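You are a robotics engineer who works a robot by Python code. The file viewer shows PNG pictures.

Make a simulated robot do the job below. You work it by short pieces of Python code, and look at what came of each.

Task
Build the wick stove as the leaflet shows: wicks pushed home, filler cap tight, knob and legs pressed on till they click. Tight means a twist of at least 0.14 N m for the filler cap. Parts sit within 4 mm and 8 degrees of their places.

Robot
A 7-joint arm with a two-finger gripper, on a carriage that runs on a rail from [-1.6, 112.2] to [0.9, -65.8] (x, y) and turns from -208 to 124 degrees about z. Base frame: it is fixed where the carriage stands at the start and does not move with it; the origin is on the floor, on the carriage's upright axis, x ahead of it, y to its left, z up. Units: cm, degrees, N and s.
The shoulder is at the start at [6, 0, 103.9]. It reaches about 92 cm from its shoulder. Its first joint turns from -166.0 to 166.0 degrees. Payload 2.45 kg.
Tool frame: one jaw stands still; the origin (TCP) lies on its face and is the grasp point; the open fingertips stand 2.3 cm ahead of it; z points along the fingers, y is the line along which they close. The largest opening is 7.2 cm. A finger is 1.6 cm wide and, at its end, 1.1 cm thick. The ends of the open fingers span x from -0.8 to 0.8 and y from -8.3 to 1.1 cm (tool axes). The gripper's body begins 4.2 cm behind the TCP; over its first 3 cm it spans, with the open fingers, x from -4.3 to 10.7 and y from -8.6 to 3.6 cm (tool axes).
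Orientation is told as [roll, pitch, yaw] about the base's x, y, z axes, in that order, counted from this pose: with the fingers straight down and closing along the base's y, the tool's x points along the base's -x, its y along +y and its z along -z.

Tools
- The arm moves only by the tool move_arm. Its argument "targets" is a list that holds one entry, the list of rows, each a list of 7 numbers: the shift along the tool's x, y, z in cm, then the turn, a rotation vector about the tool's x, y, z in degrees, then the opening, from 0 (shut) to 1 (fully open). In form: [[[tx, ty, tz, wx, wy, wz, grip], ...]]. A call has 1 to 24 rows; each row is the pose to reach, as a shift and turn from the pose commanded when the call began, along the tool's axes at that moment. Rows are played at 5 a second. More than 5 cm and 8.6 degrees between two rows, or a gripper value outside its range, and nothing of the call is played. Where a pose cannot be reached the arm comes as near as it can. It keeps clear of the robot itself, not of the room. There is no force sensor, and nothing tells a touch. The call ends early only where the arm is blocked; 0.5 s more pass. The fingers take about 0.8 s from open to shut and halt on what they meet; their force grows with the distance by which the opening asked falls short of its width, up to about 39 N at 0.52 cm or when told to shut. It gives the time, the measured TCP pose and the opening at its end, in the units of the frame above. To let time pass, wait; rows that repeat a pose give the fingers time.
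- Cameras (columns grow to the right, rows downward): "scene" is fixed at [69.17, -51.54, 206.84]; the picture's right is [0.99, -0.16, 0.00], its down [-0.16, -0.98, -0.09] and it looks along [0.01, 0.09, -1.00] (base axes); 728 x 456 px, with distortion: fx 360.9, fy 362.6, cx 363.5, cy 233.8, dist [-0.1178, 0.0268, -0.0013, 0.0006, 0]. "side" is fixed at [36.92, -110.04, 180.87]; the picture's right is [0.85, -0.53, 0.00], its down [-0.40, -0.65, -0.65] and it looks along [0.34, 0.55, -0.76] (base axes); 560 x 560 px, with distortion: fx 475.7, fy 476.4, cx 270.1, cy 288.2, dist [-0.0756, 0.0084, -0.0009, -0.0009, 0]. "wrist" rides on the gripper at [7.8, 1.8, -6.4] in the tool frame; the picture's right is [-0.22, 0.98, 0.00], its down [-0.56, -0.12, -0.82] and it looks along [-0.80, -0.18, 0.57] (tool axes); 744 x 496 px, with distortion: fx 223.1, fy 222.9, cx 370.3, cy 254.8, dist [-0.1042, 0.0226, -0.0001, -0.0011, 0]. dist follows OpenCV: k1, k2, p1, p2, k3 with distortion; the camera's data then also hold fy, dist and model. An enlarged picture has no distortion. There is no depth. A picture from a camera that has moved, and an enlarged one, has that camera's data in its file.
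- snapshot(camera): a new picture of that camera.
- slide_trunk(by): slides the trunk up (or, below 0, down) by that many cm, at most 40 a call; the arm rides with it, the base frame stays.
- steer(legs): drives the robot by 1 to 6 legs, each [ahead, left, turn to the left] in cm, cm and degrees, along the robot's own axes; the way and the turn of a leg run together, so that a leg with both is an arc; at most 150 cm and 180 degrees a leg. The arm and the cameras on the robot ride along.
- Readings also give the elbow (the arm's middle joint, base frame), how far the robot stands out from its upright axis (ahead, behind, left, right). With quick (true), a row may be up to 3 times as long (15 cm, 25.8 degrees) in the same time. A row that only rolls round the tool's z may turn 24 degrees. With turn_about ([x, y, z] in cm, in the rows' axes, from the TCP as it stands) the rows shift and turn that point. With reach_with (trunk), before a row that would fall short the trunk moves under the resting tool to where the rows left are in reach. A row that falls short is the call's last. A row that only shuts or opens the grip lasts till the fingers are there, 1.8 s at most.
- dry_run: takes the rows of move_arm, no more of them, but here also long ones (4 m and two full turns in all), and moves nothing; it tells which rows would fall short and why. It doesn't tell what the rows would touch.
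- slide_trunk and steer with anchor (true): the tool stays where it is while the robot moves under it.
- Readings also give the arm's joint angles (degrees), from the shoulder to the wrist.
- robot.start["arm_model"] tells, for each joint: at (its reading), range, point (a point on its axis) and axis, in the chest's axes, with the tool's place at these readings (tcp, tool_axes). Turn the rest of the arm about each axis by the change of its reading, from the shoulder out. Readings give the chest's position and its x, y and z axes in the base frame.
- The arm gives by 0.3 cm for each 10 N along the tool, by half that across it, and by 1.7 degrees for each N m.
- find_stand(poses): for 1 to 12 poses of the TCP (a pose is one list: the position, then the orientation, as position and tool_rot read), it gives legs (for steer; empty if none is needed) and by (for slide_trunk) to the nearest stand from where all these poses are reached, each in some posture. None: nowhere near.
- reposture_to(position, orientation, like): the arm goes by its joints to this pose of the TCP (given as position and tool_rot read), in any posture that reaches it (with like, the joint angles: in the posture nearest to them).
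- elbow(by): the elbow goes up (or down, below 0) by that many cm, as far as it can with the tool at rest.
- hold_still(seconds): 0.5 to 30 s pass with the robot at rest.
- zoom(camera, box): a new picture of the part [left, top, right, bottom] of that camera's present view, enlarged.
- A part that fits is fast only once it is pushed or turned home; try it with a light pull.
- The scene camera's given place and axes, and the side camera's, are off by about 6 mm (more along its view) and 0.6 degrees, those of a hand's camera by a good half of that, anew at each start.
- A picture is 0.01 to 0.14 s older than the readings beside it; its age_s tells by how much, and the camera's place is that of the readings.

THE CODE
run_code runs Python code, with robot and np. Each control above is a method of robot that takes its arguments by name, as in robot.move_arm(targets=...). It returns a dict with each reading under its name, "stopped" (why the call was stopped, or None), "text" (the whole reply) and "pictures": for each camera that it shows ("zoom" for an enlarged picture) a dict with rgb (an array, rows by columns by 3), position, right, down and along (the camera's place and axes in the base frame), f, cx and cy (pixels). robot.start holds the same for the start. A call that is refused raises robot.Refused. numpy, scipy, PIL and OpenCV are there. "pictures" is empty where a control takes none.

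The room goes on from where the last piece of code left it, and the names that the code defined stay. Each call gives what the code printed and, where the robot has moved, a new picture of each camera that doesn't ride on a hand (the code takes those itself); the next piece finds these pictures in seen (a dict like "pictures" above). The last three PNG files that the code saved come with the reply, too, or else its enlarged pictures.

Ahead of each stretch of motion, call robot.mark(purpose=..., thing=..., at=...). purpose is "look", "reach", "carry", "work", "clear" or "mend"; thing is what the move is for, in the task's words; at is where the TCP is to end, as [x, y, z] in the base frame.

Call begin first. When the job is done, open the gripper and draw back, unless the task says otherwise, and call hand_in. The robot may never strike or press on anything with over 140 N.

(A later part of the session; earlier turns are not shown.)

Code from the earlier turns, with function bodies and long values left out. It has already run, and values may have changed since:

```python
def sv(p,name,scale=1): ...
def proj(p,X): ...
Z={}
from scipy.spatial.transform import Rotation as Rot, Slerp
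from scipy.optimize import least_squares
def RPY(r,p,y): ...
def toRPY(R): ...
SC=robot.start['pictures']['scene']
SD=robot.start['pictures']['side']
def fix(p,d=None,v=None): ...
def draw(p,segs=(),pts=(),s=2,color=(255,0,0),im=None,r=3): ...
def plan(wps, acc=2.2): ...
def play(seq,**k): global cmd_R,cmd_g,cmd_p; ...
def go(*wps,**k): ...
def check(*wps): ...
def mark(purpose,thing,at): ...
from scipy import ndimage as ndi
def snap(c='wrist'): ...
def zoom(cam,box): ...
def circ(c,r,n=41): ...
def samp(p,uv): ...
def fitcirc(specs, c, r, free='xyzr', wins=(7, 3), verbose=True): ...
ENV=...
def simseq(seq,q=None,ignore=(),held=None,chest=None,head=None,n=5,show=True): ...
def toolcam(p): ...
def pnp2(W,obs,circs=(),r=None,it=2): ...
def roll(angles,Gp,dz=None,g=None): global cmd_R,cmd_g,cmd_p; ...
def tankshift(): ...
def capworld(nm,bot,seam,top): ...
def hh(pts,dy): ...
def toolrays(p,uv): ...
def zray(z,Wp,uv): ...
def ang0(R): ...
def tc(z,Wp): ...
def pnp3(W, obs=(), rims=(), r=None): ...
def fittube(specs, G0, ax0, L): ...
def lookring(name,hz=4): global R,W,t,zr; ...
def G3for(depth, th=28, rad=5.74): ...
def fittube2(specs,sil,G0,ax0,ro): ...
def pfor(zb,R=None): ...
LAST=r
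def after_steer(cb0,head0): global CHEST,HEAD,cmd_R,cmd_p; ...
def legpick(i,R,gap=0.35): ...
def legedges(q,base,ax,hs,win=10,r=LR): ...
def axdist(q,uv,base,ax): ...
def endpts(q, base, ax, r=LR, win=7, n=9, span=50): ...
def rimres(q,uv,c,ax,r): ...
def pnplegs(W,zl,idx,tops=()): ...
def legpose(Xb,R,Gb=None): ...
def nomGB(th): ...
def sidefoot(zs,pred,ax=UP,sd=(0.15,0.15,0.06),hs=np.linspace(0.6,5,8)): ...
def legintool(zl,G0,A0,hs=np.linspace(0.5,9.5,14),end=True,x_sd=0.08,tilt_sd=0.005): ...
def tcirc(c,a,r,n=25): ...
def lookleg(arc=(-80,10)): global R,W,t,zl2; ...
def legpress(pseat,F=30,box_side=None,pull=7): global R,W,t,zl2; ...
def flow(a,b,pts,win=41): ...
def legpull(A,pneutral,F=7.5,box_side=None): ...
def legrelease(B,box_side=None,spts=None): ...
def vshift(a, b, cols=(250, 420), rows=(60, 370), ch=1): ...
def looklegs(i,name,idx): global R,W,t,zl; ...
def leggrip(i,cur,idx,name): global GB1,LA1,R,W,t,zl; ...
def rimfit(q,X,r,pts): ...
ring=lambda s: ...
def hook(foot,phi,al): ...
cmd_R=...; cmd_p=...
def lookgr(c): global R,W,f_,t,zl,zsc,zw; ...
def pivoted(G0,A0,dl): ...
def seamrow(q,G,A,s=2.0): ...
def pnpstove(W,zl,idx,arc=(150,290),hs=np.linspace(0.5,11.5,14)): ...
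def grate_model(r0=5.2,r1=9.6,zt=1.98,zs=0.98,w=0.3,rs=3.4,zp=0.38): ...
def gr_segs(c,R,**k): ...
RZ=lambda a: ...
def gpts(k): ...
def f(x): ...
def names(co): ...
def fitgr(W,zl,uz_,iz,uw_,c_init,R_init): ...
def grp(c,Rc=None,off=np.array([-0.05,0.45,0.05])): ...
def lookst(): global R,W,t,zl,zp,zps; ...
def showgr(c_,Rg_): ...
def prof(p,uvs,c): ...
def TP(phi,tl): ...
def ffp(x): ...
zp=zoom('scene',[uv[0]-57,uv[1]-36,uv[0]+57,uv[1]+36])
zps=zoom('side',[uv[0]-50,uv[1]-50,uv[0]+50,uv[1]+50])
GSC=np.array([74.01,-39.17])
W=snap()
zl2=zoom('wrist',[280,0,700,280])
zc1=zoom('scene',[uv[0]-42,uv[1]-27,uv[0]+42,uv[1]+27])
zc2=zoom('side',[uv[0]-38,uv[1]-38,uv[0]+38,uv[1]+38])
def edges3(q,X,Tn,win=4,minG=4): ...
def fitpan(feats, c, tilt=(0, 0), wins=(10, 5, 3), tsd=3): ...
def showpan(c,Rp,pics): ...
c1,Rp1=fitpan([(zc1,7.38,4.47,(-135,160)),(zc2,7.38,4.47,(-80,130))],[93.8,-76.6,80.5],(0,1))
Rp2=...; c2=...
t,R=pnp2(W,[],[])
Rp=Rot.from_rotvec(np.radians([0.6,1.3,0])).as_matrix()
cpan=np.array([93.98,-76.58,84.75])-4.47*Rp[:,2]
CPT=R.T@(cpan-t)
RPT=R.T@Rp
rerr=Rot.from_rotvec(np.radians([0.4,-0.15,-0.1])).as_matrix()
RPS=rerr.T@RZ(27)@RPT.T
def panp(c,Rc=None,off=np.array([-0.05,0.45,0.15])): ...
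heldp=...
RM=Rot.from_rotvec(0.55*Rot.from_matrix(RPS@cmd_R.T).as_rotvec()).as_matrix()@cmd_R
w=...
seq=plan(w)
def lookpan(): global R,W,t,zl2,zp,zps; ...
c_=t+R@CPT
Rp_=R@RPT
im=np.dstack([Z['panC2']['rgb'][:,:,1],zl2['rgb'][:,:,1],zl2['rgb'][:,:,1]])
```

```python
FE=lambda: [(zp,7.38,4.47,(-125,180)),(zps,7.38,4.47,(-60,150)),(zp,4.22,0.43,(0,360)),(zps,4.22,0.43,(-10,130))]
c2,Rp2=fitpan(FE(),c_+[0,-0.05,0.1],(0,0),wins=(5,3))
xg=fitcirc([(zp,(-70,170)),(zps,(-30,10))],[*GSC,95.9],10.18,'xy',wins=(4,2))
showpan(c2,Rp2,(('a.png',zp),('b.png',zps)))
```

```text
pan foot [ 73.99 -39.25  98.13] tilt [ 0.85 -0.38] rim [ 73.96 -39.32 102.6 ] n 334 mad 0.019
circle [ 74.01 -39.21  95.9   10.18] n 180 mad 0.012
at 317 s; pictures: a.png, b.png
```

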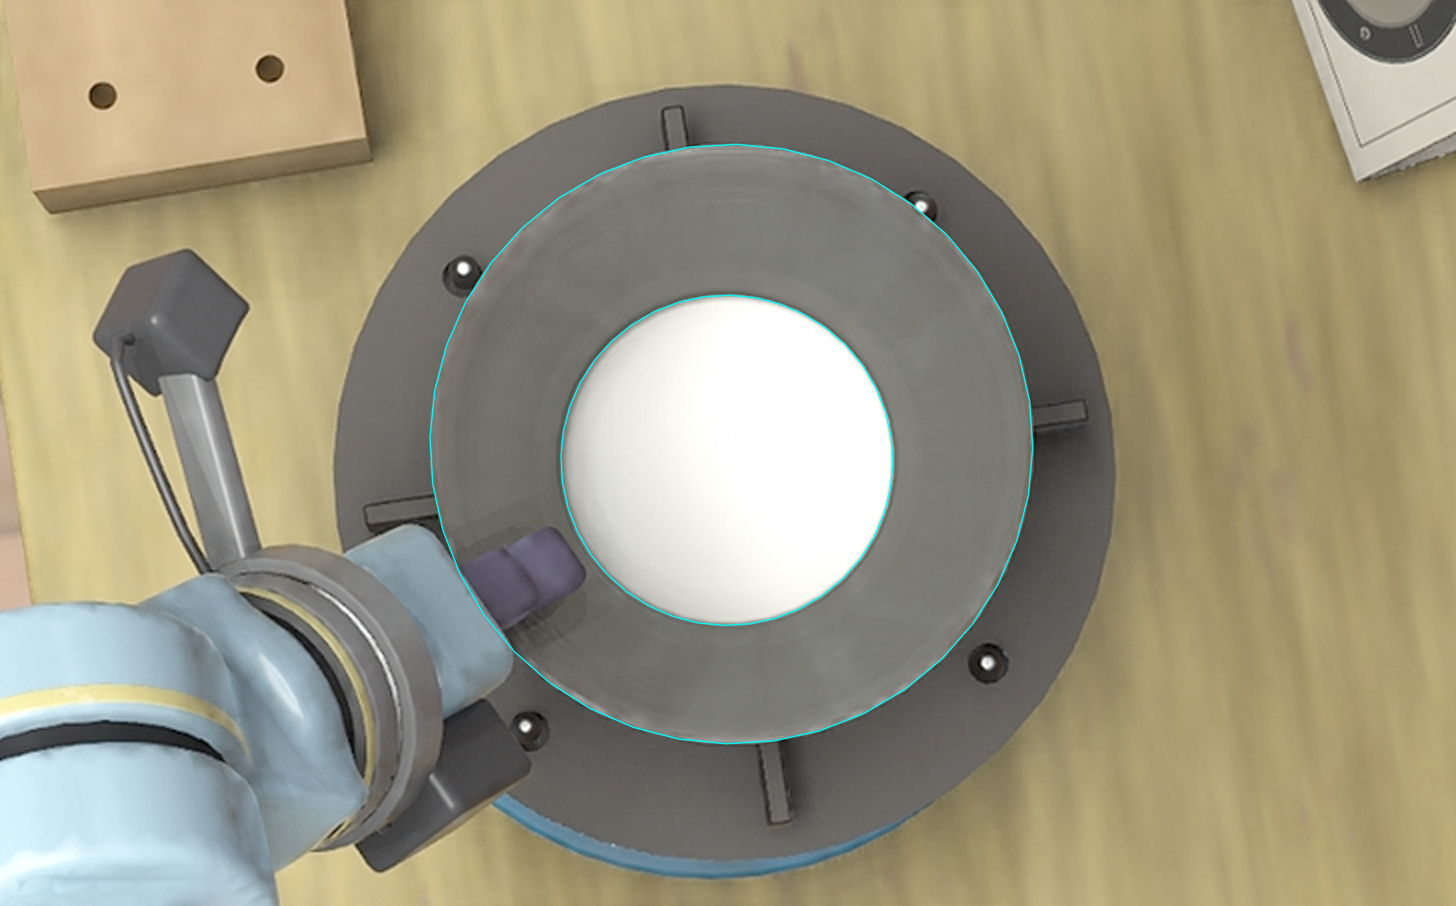

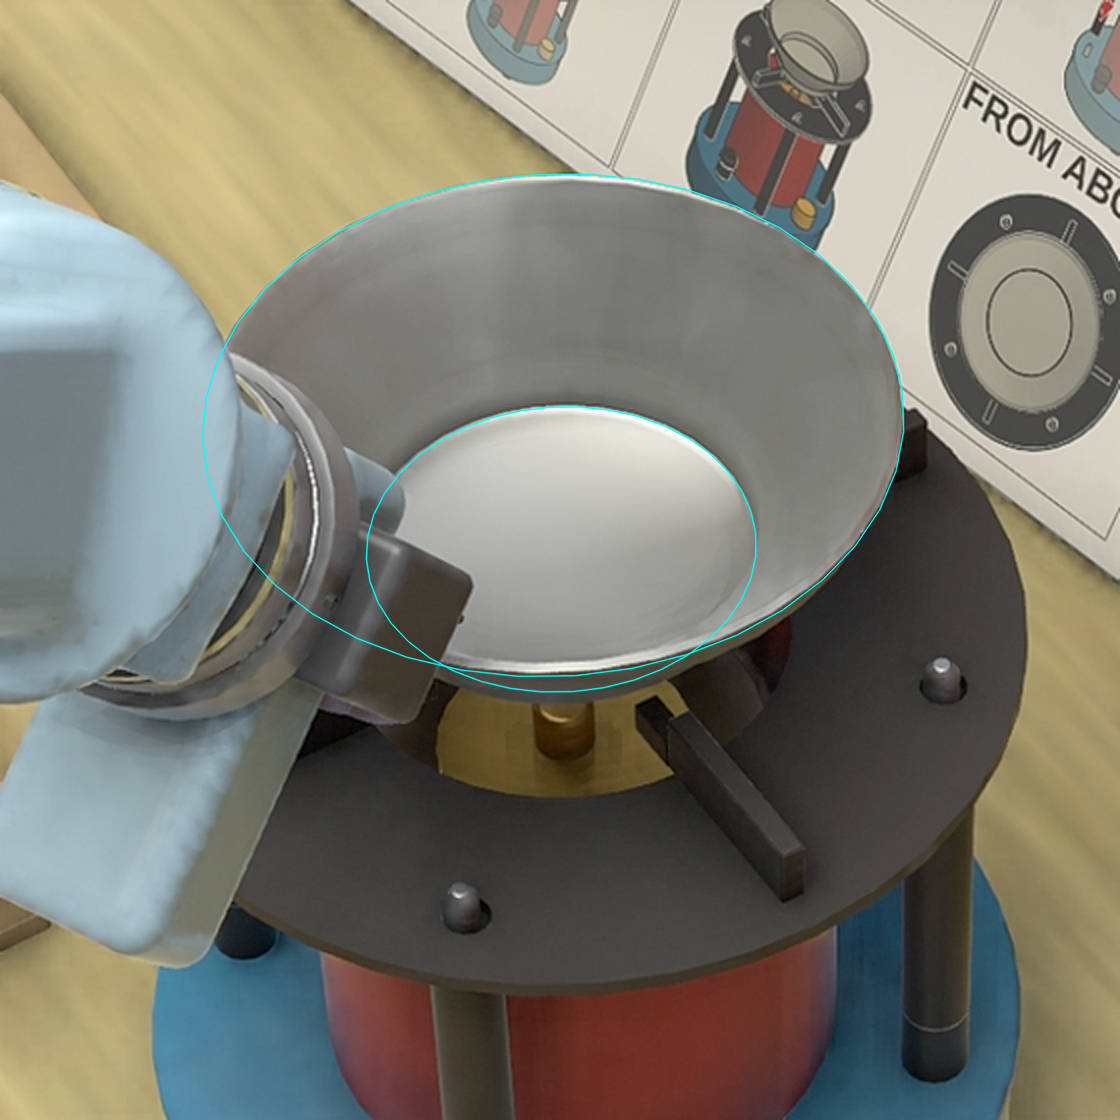

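```python
Rn=Rot.from_rotvec(np.radians([-0.6,0.25,0])).as_matrix()@cmd_R; cc=cmd_p+cmd_R@CPT; pn=cc+[0.02,0.08,0]-Rn@CPT
go(dict(p=pn+[0,0,-0.3],R=Rn,v=0.5),dict(p=pn+[0,0,-1.47],v=0.4))
lookpan(); c_=t+R@CPT; print(c_)
c2,Rp2=fitpan(FE(),[*GSC,96.7],(0,0),wins=(6,3))
im=np.dstack([Z['panC2']['rgb'][:,:,1],zl2['rgb'][:,:,1],zl2['rgb'][:,:,1]]); sv((255*(im/255.)**0.6).astype(np.uint8),'c.png',2)
showpan(np.array([*GSC,96.69]),np.eye(3),(('a.png',zp),('b.png',zps)))
```

```text
t=318.6 cmd=[ 67.83 -42.57 100.97] err=[0.17 0.49 0.19] rot_err=[ 0.52  0.03 -0.32] w=0.67 q=[-13.  38.  11.  93. -16.  16.  89.] stop=None
[ 74.24 -39.06  96.65]
pan foot [ 74.18 -39.14  96.67] tilt [ 0.23 -0.12] rim [ 74.17 -39.15 101.14] n 335 mad 0.014
at 319 s; pictures: scene, side, c.png, a.png, b.png
```

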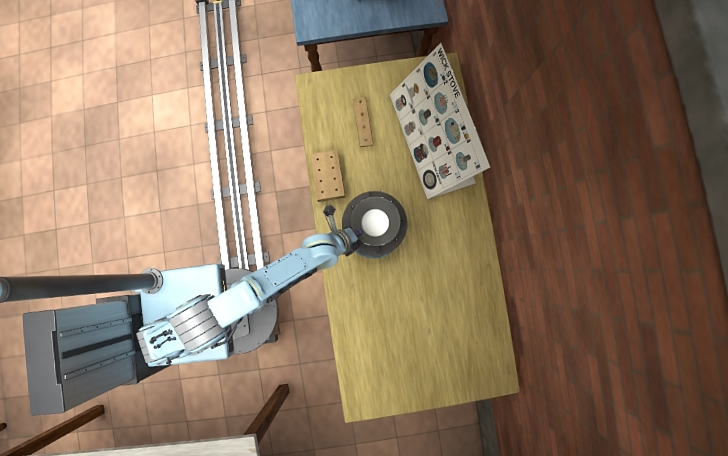

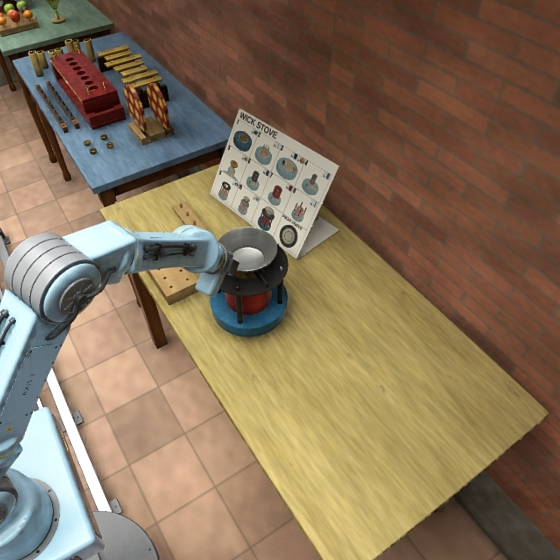

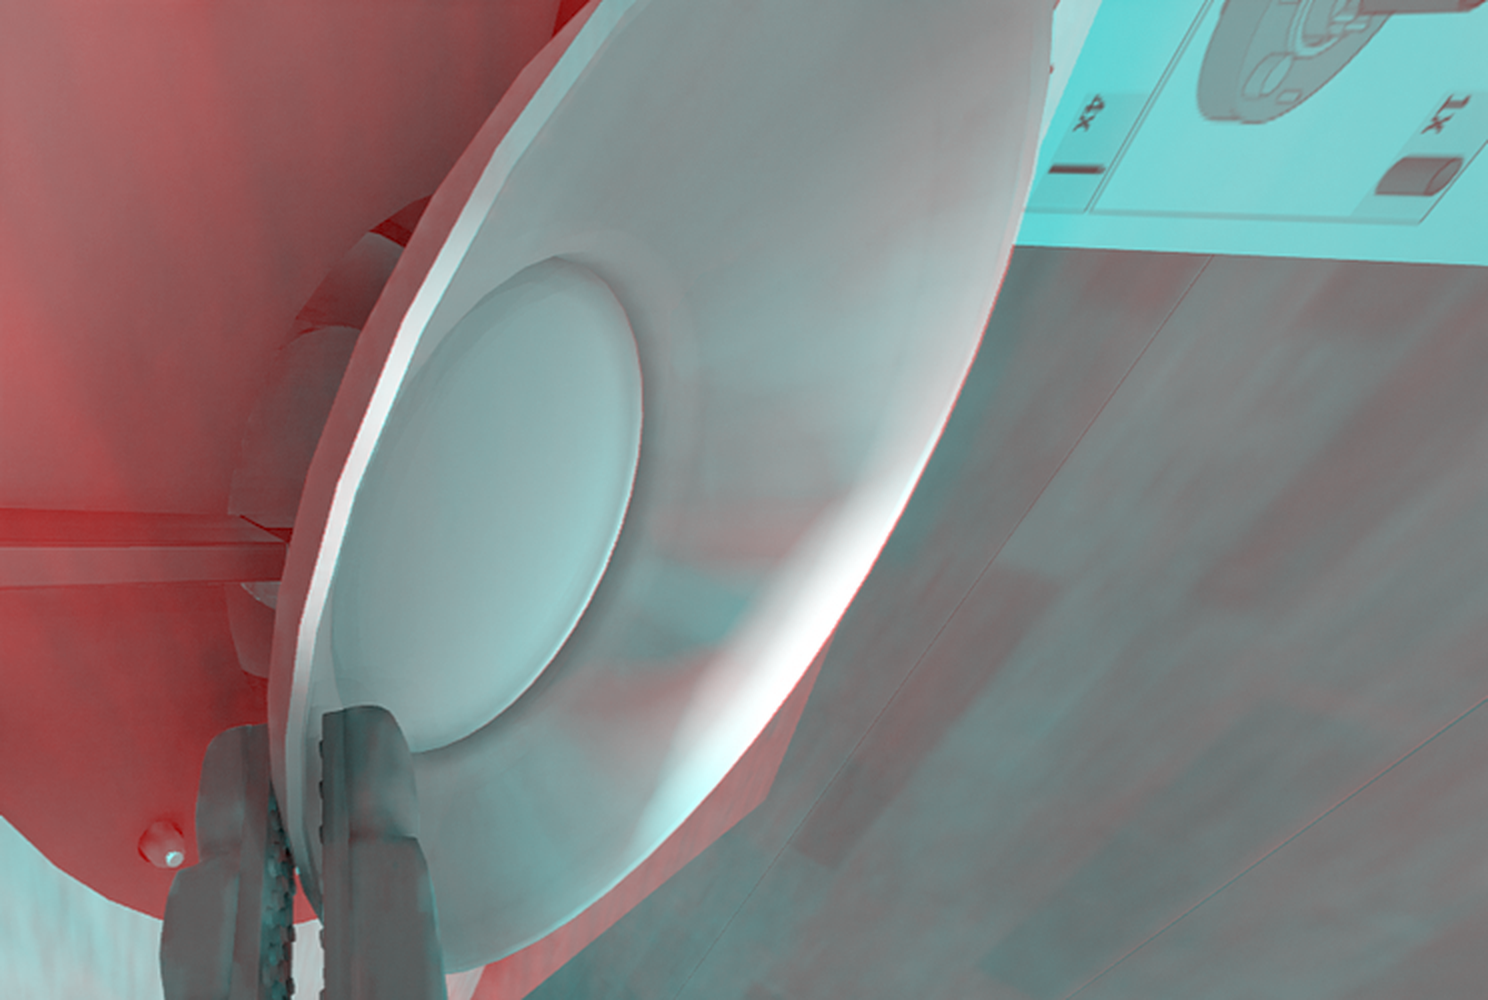

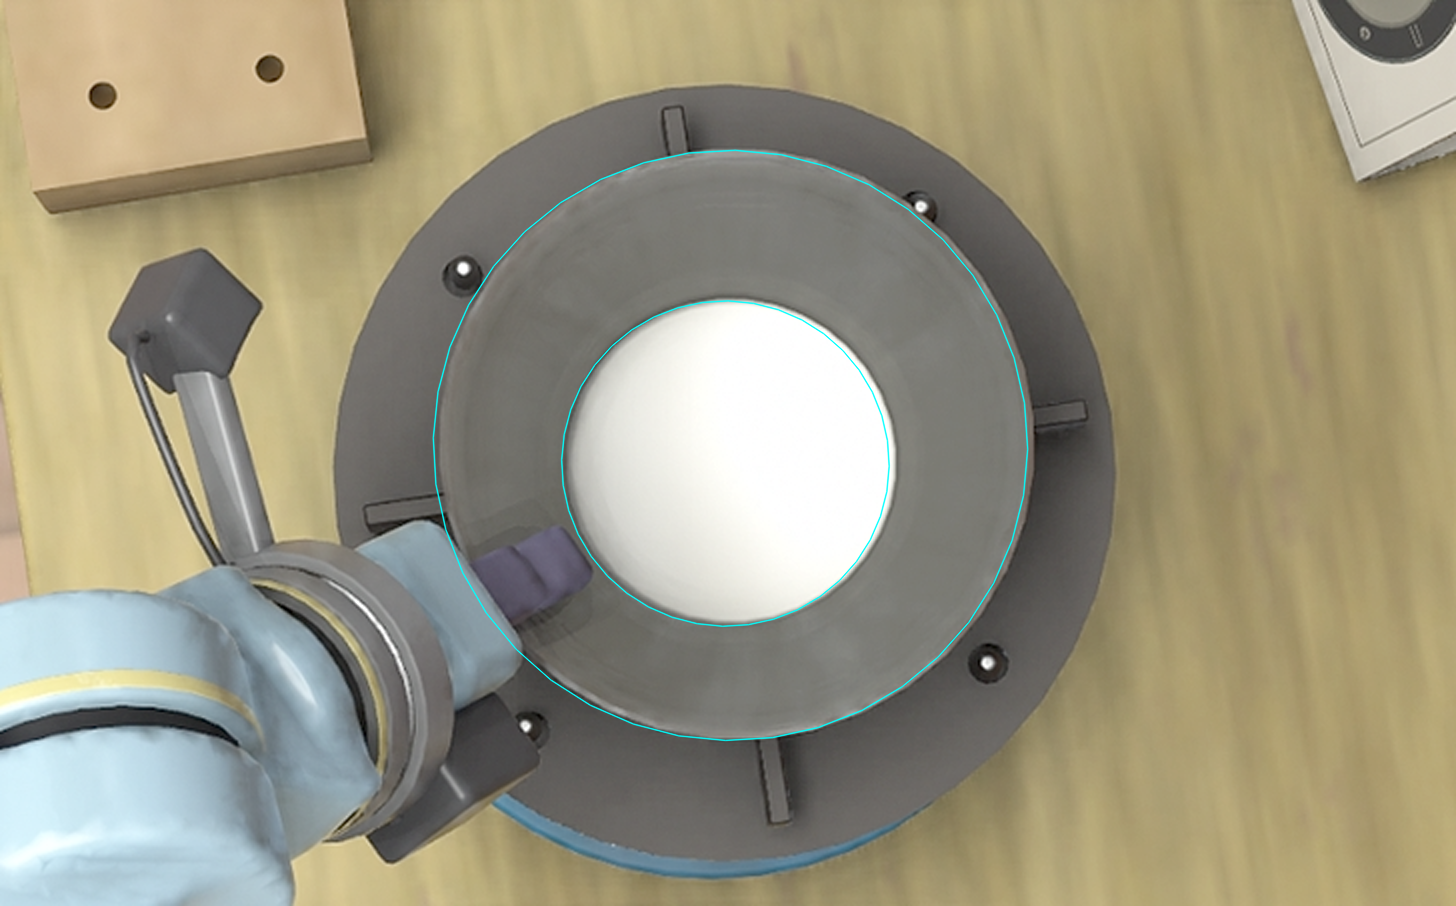

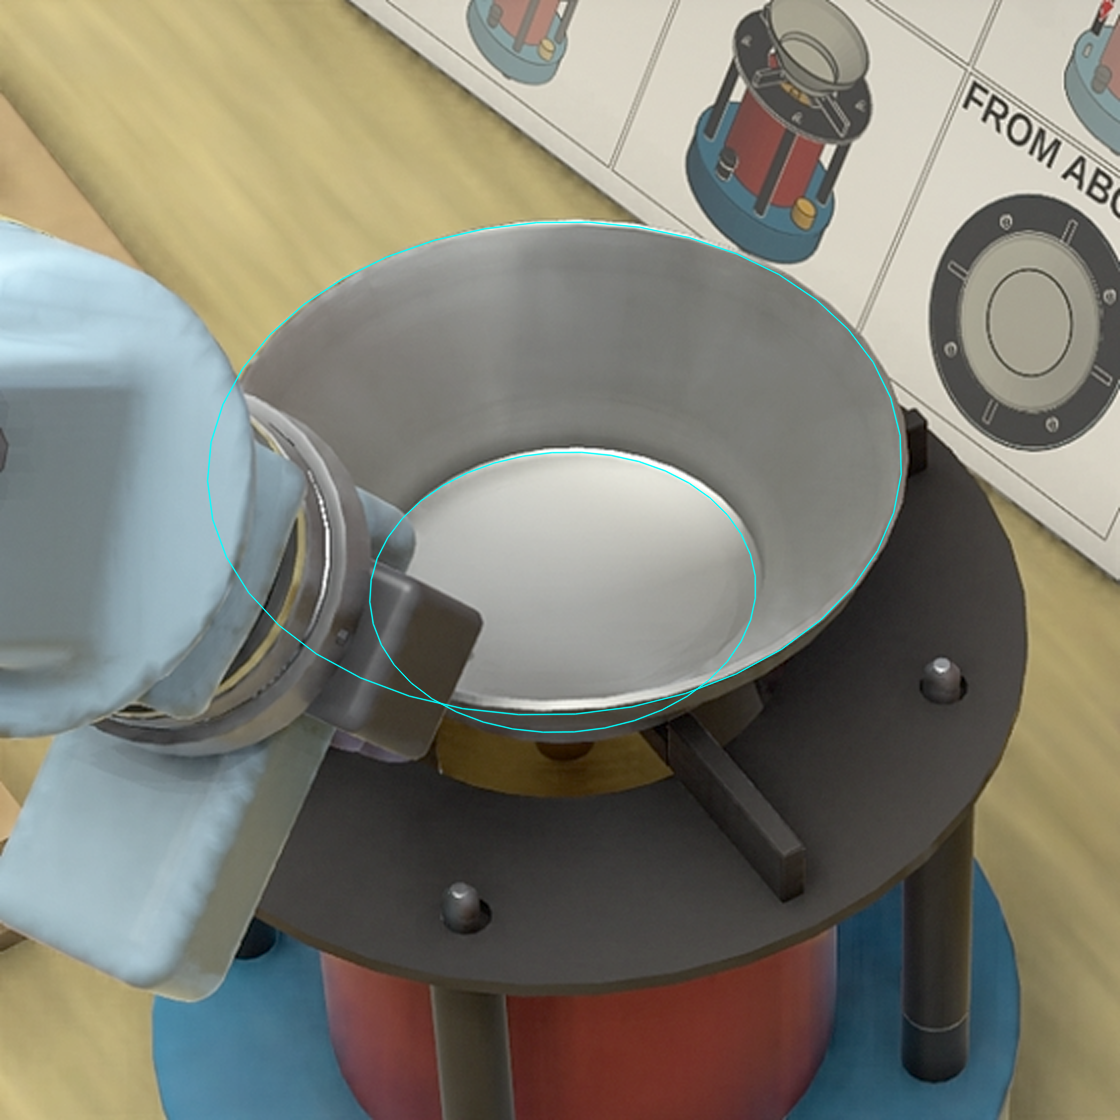

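```python
pe=cmd_p+[-0.14,-0.02,0]
play([(pe,cmd_R,0.0)])
pend=pe+cmd_R@[0,0.35,-6]+[-7,-4,8]
mark('clear','pan',pend)
play([(pe,cmd_R,0.21)])
lookpan(); c2,Rp2=fitpan(FE(),[*GSC,96.7],(0,0),wins=(6,3))
sv((255*(zl2['rgb']/255.)**0.6).astype(np.uint8),'c.png',2)
```

```text
t=319.1 cmd=[ 67.69 -42.59 100.97] err=[-0.    0.37  0.28] rot_err=[ 0.52  0.03 -0.32] w=0.67 q=[-13.  37.  11.  94. -16.  16.  90.] stop=None
t=319.7 cmd=[ 67.69 -42.59 100.97] err=[0.04 0.42 0.23] rot_err=[ 0.52  0.03 -0.32] w=1.5 q=[-13.  37.  11.  94. -16.  16.  90.] stop=None
pan foot [ 73.93 -39.24  96.63] tilt [ 0.4  -0.34] rim [ 73.91 -39.27 101.1 ] n 334 mad 0.014
at 320 s; pictures: scene, side, c.png
```

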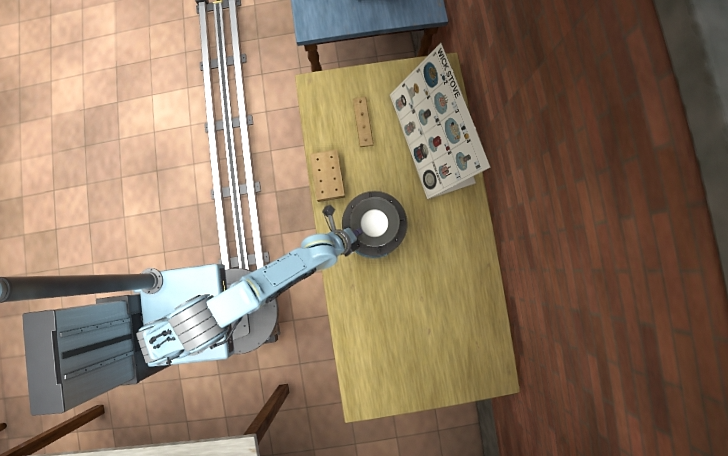

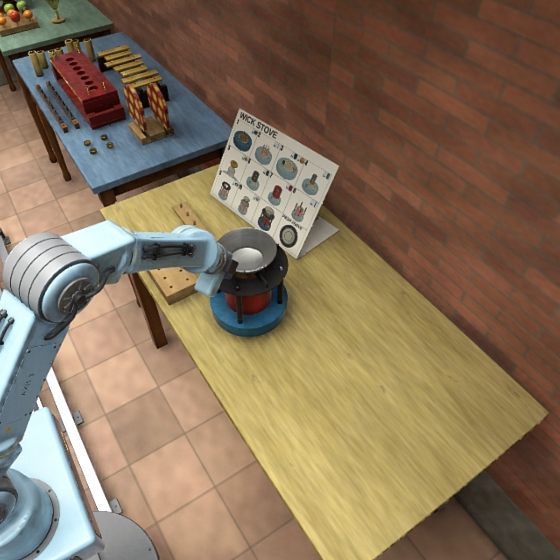

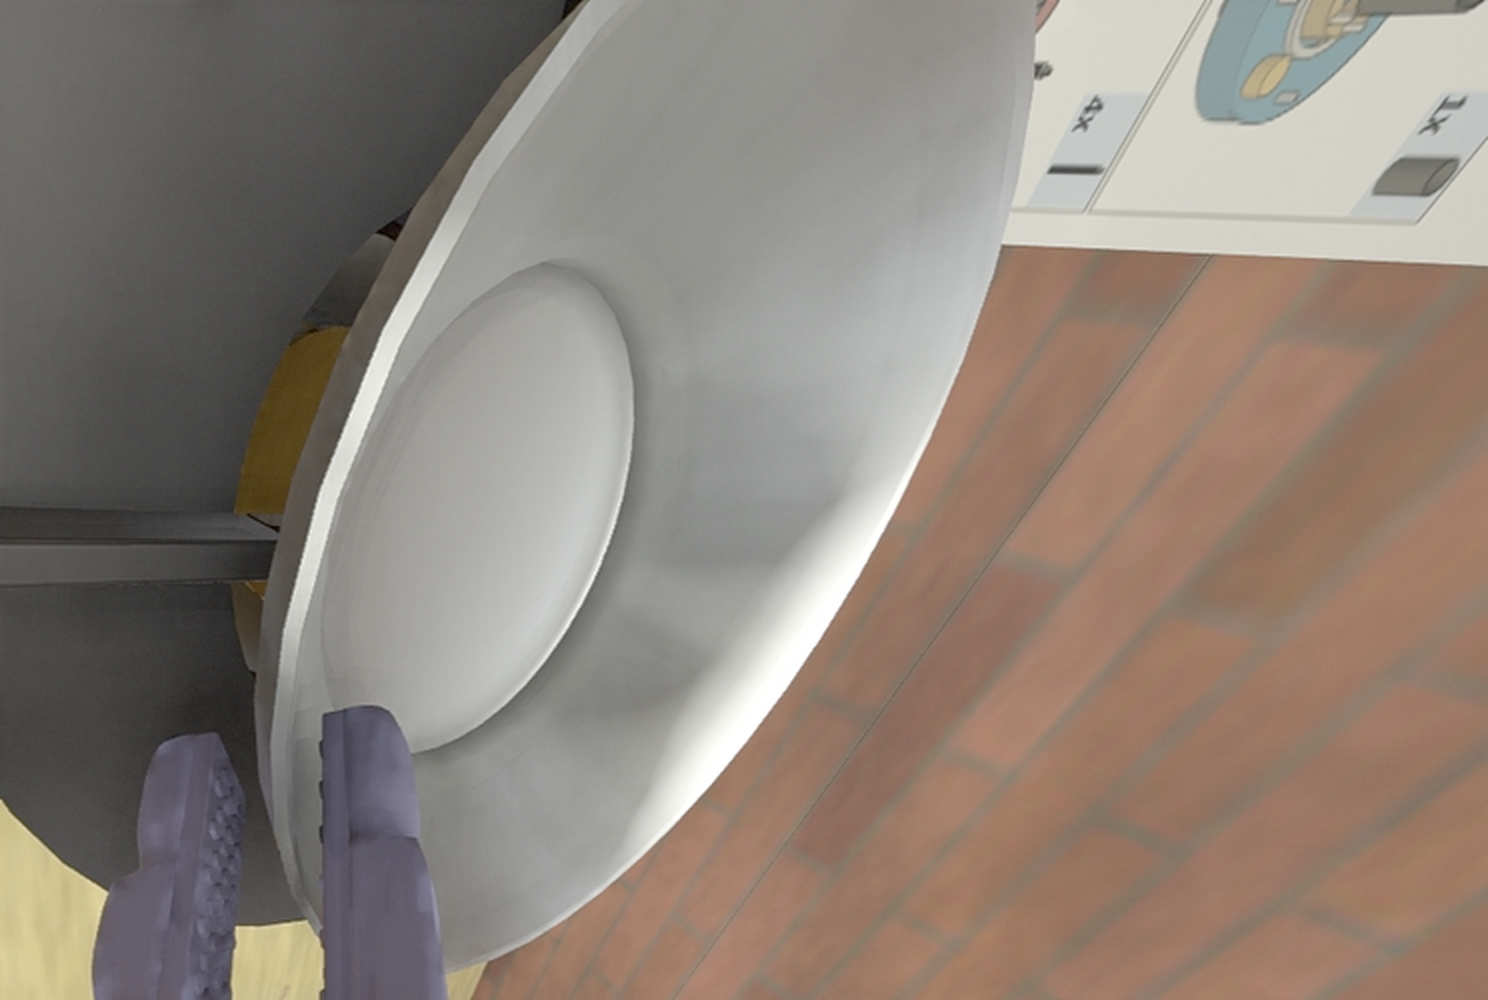

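```python
ENV['panS']=(73.95,-39.22,7.4,96.6,101.15)
w=[dict(p=cmd_p+cmd_R@[0,0.12,-3.4],v=1.6,b=0.4),dict(p=cmd_p+cmd_R@[0,0.12,-6.0],v=3.5,b=1.5),dict(p=pend,g=1.0,v=4)]
seq=plan(w); simseq(seq[2:],n=5); check(*w)
play(seq)
lookpan()
FE2=[(zp,7.38,4.47,(0,360)),(zps,7.38,4.47,(-60,190)),(zp,4.22,0.43,(0,360)),(zps,4.22,0.43,(-10,130))]
c2,Rp2=fitpan(FE2,[*GSC,96.65],(0,0),wins=(6,3))
xg=fitcirc([(zp,(-70,200)),(zps,(-30,10))],[*GSC,95.9],10.18,'xy',wins=(4,2))
uv=proj(fix(SD),[[74,-39.2,91]])[0]; zf=zoom('side',[uv[0]-68,uv[1]-68,uv[0]+68,uv[1]+68])
sv((255*(zp['rgb']/255.)**0.7).astype(np.uint8),'a.png',2); sv((255*(zf['rgb']/255.)**0.7).astype(np.uint8),'b.png',2); sv((255*(W['rgb']/255.)**0.7).astype(np.uint8),'c.png',2)
```

```text
rows 5 ikerr 0.00 q_end [  1.  15.  23. 108. -11.  27.  78.] q4min 98 q7 78..88 | fixed/panS 2.3@0, moving/panS 2.7@0, moving/grateS 4.1@0, moving/legS3 5.5@0, fixed/grateS 5.7@0
7 rows; every row is in reach
t=321.6 cmd=[ 57.77 -47.98 114.04] err=[-0.26  0.33  0.13] rot_err=[ 0.53 -0.19 -0.02] w=7.2 q=[  2.  15.  24. 108. -12.  26.  80.] stop=None
pan foot [ 73.93 -39.24  96.64] tilt [ 0.37 -0.26] rim [ 73.91 -39.27 101.11] n 373 mad 0.012
circle [ 74.01 -39.2   95.9   10.18] n 180 mad 0.013
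at 322 s; pictures: scene, side, a.png, b.png, c.png
```

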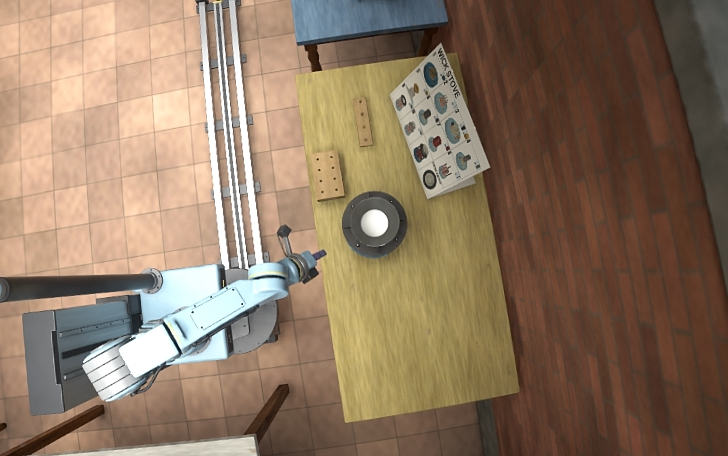

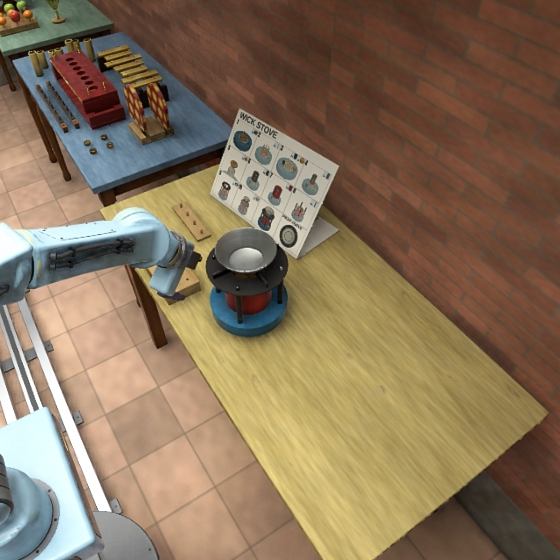

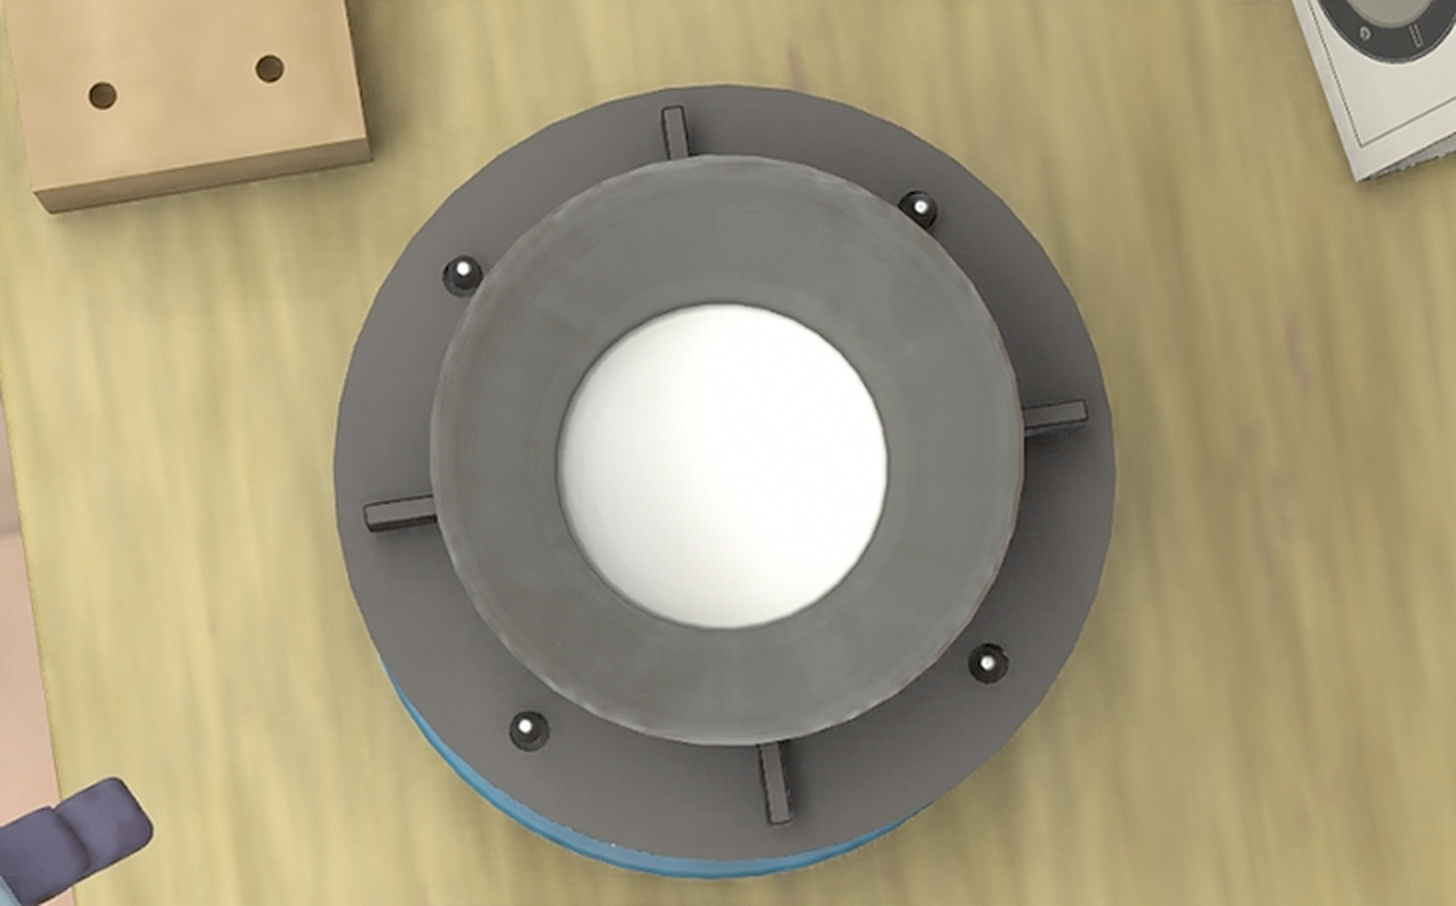

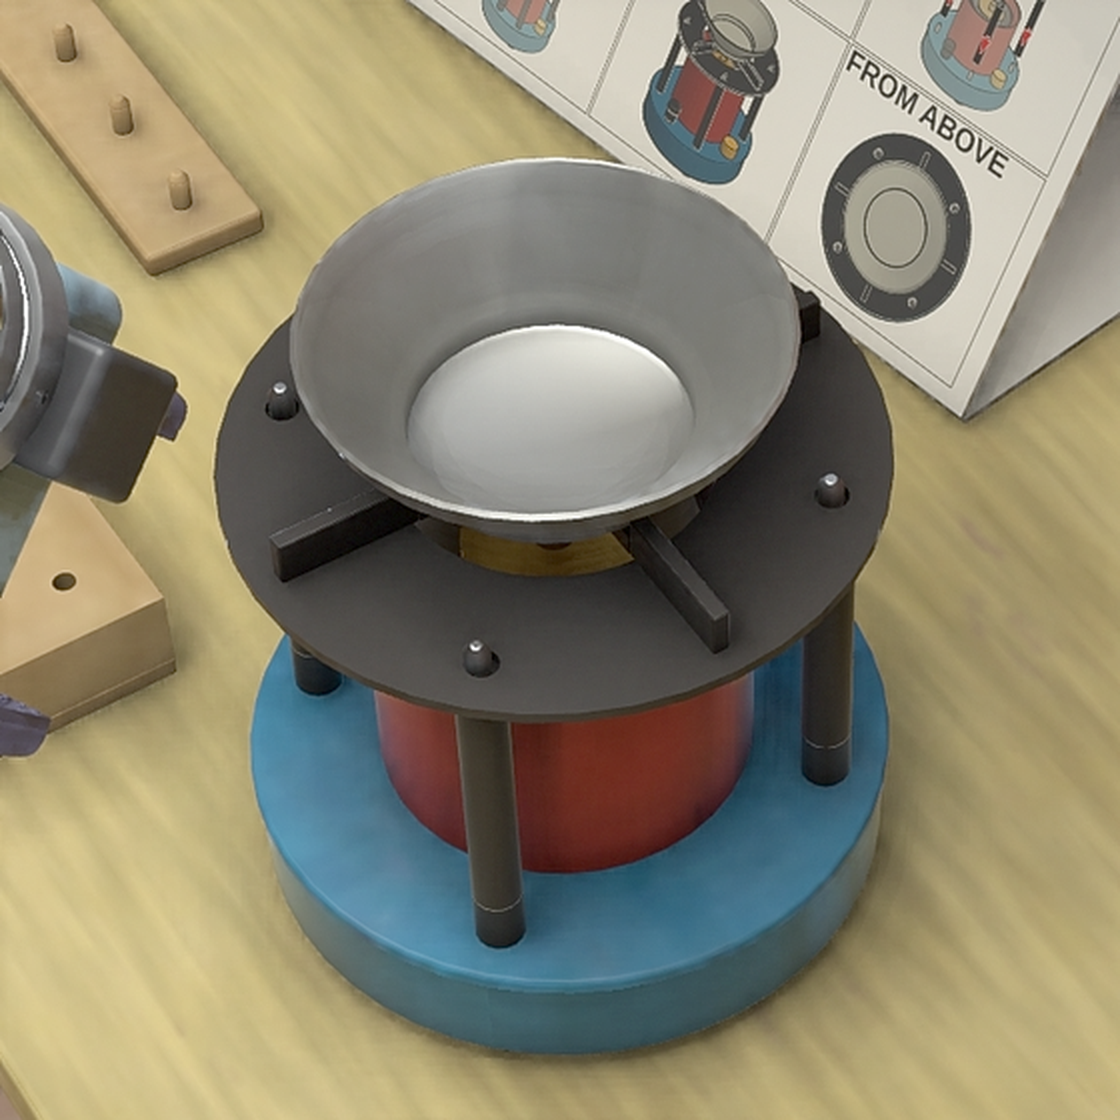

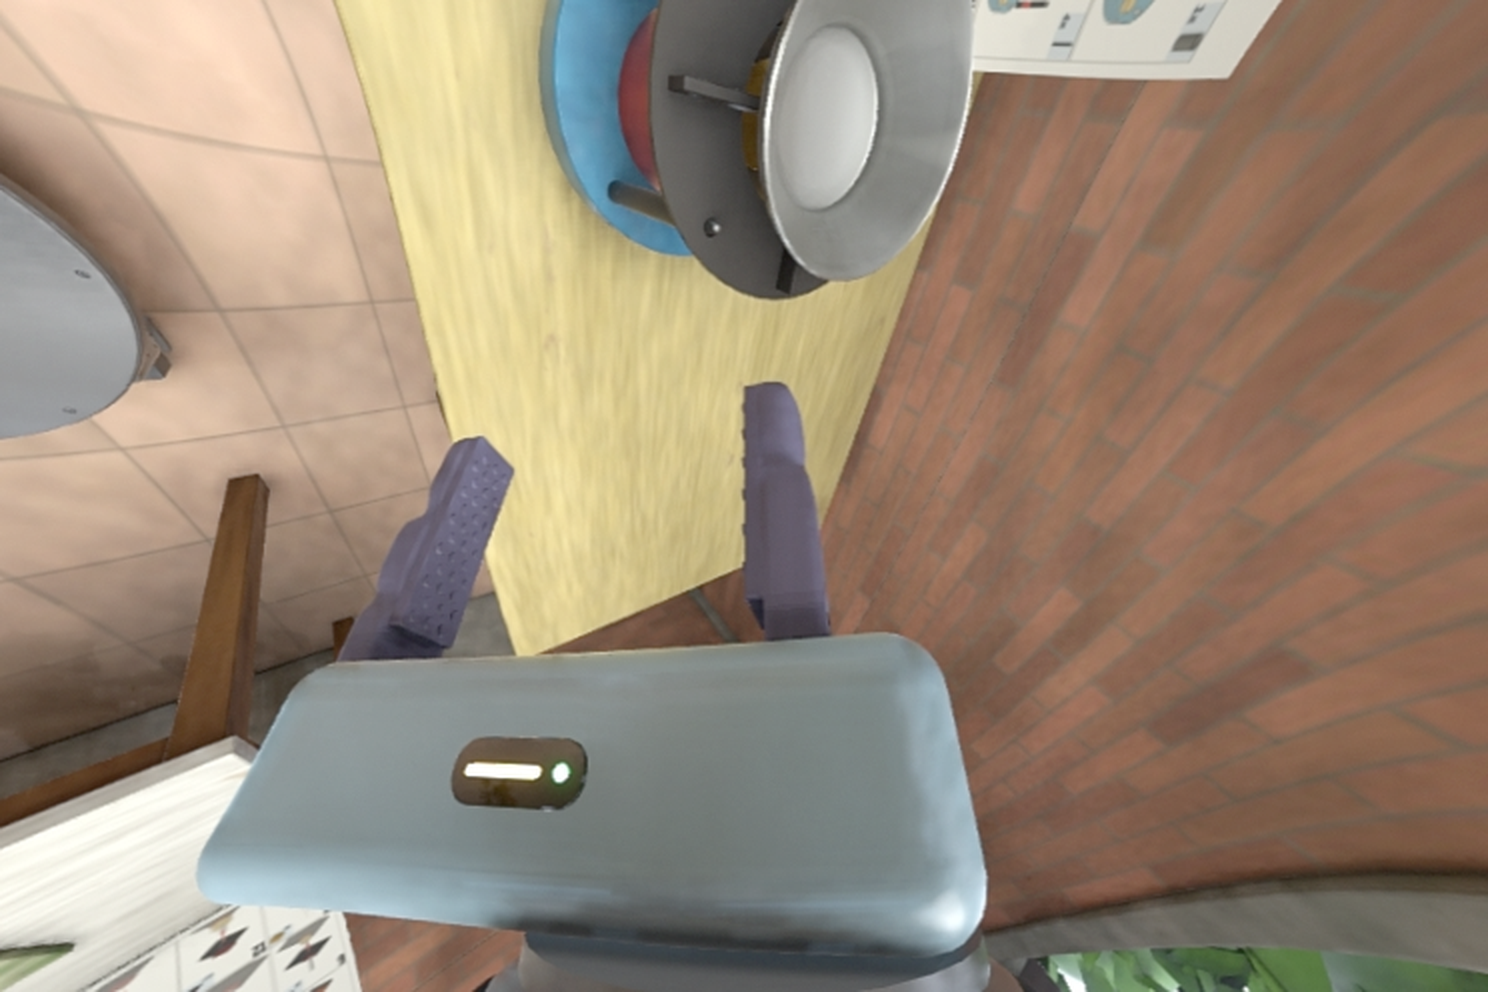

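Request:
hand_in()

```text
Handed in.
```

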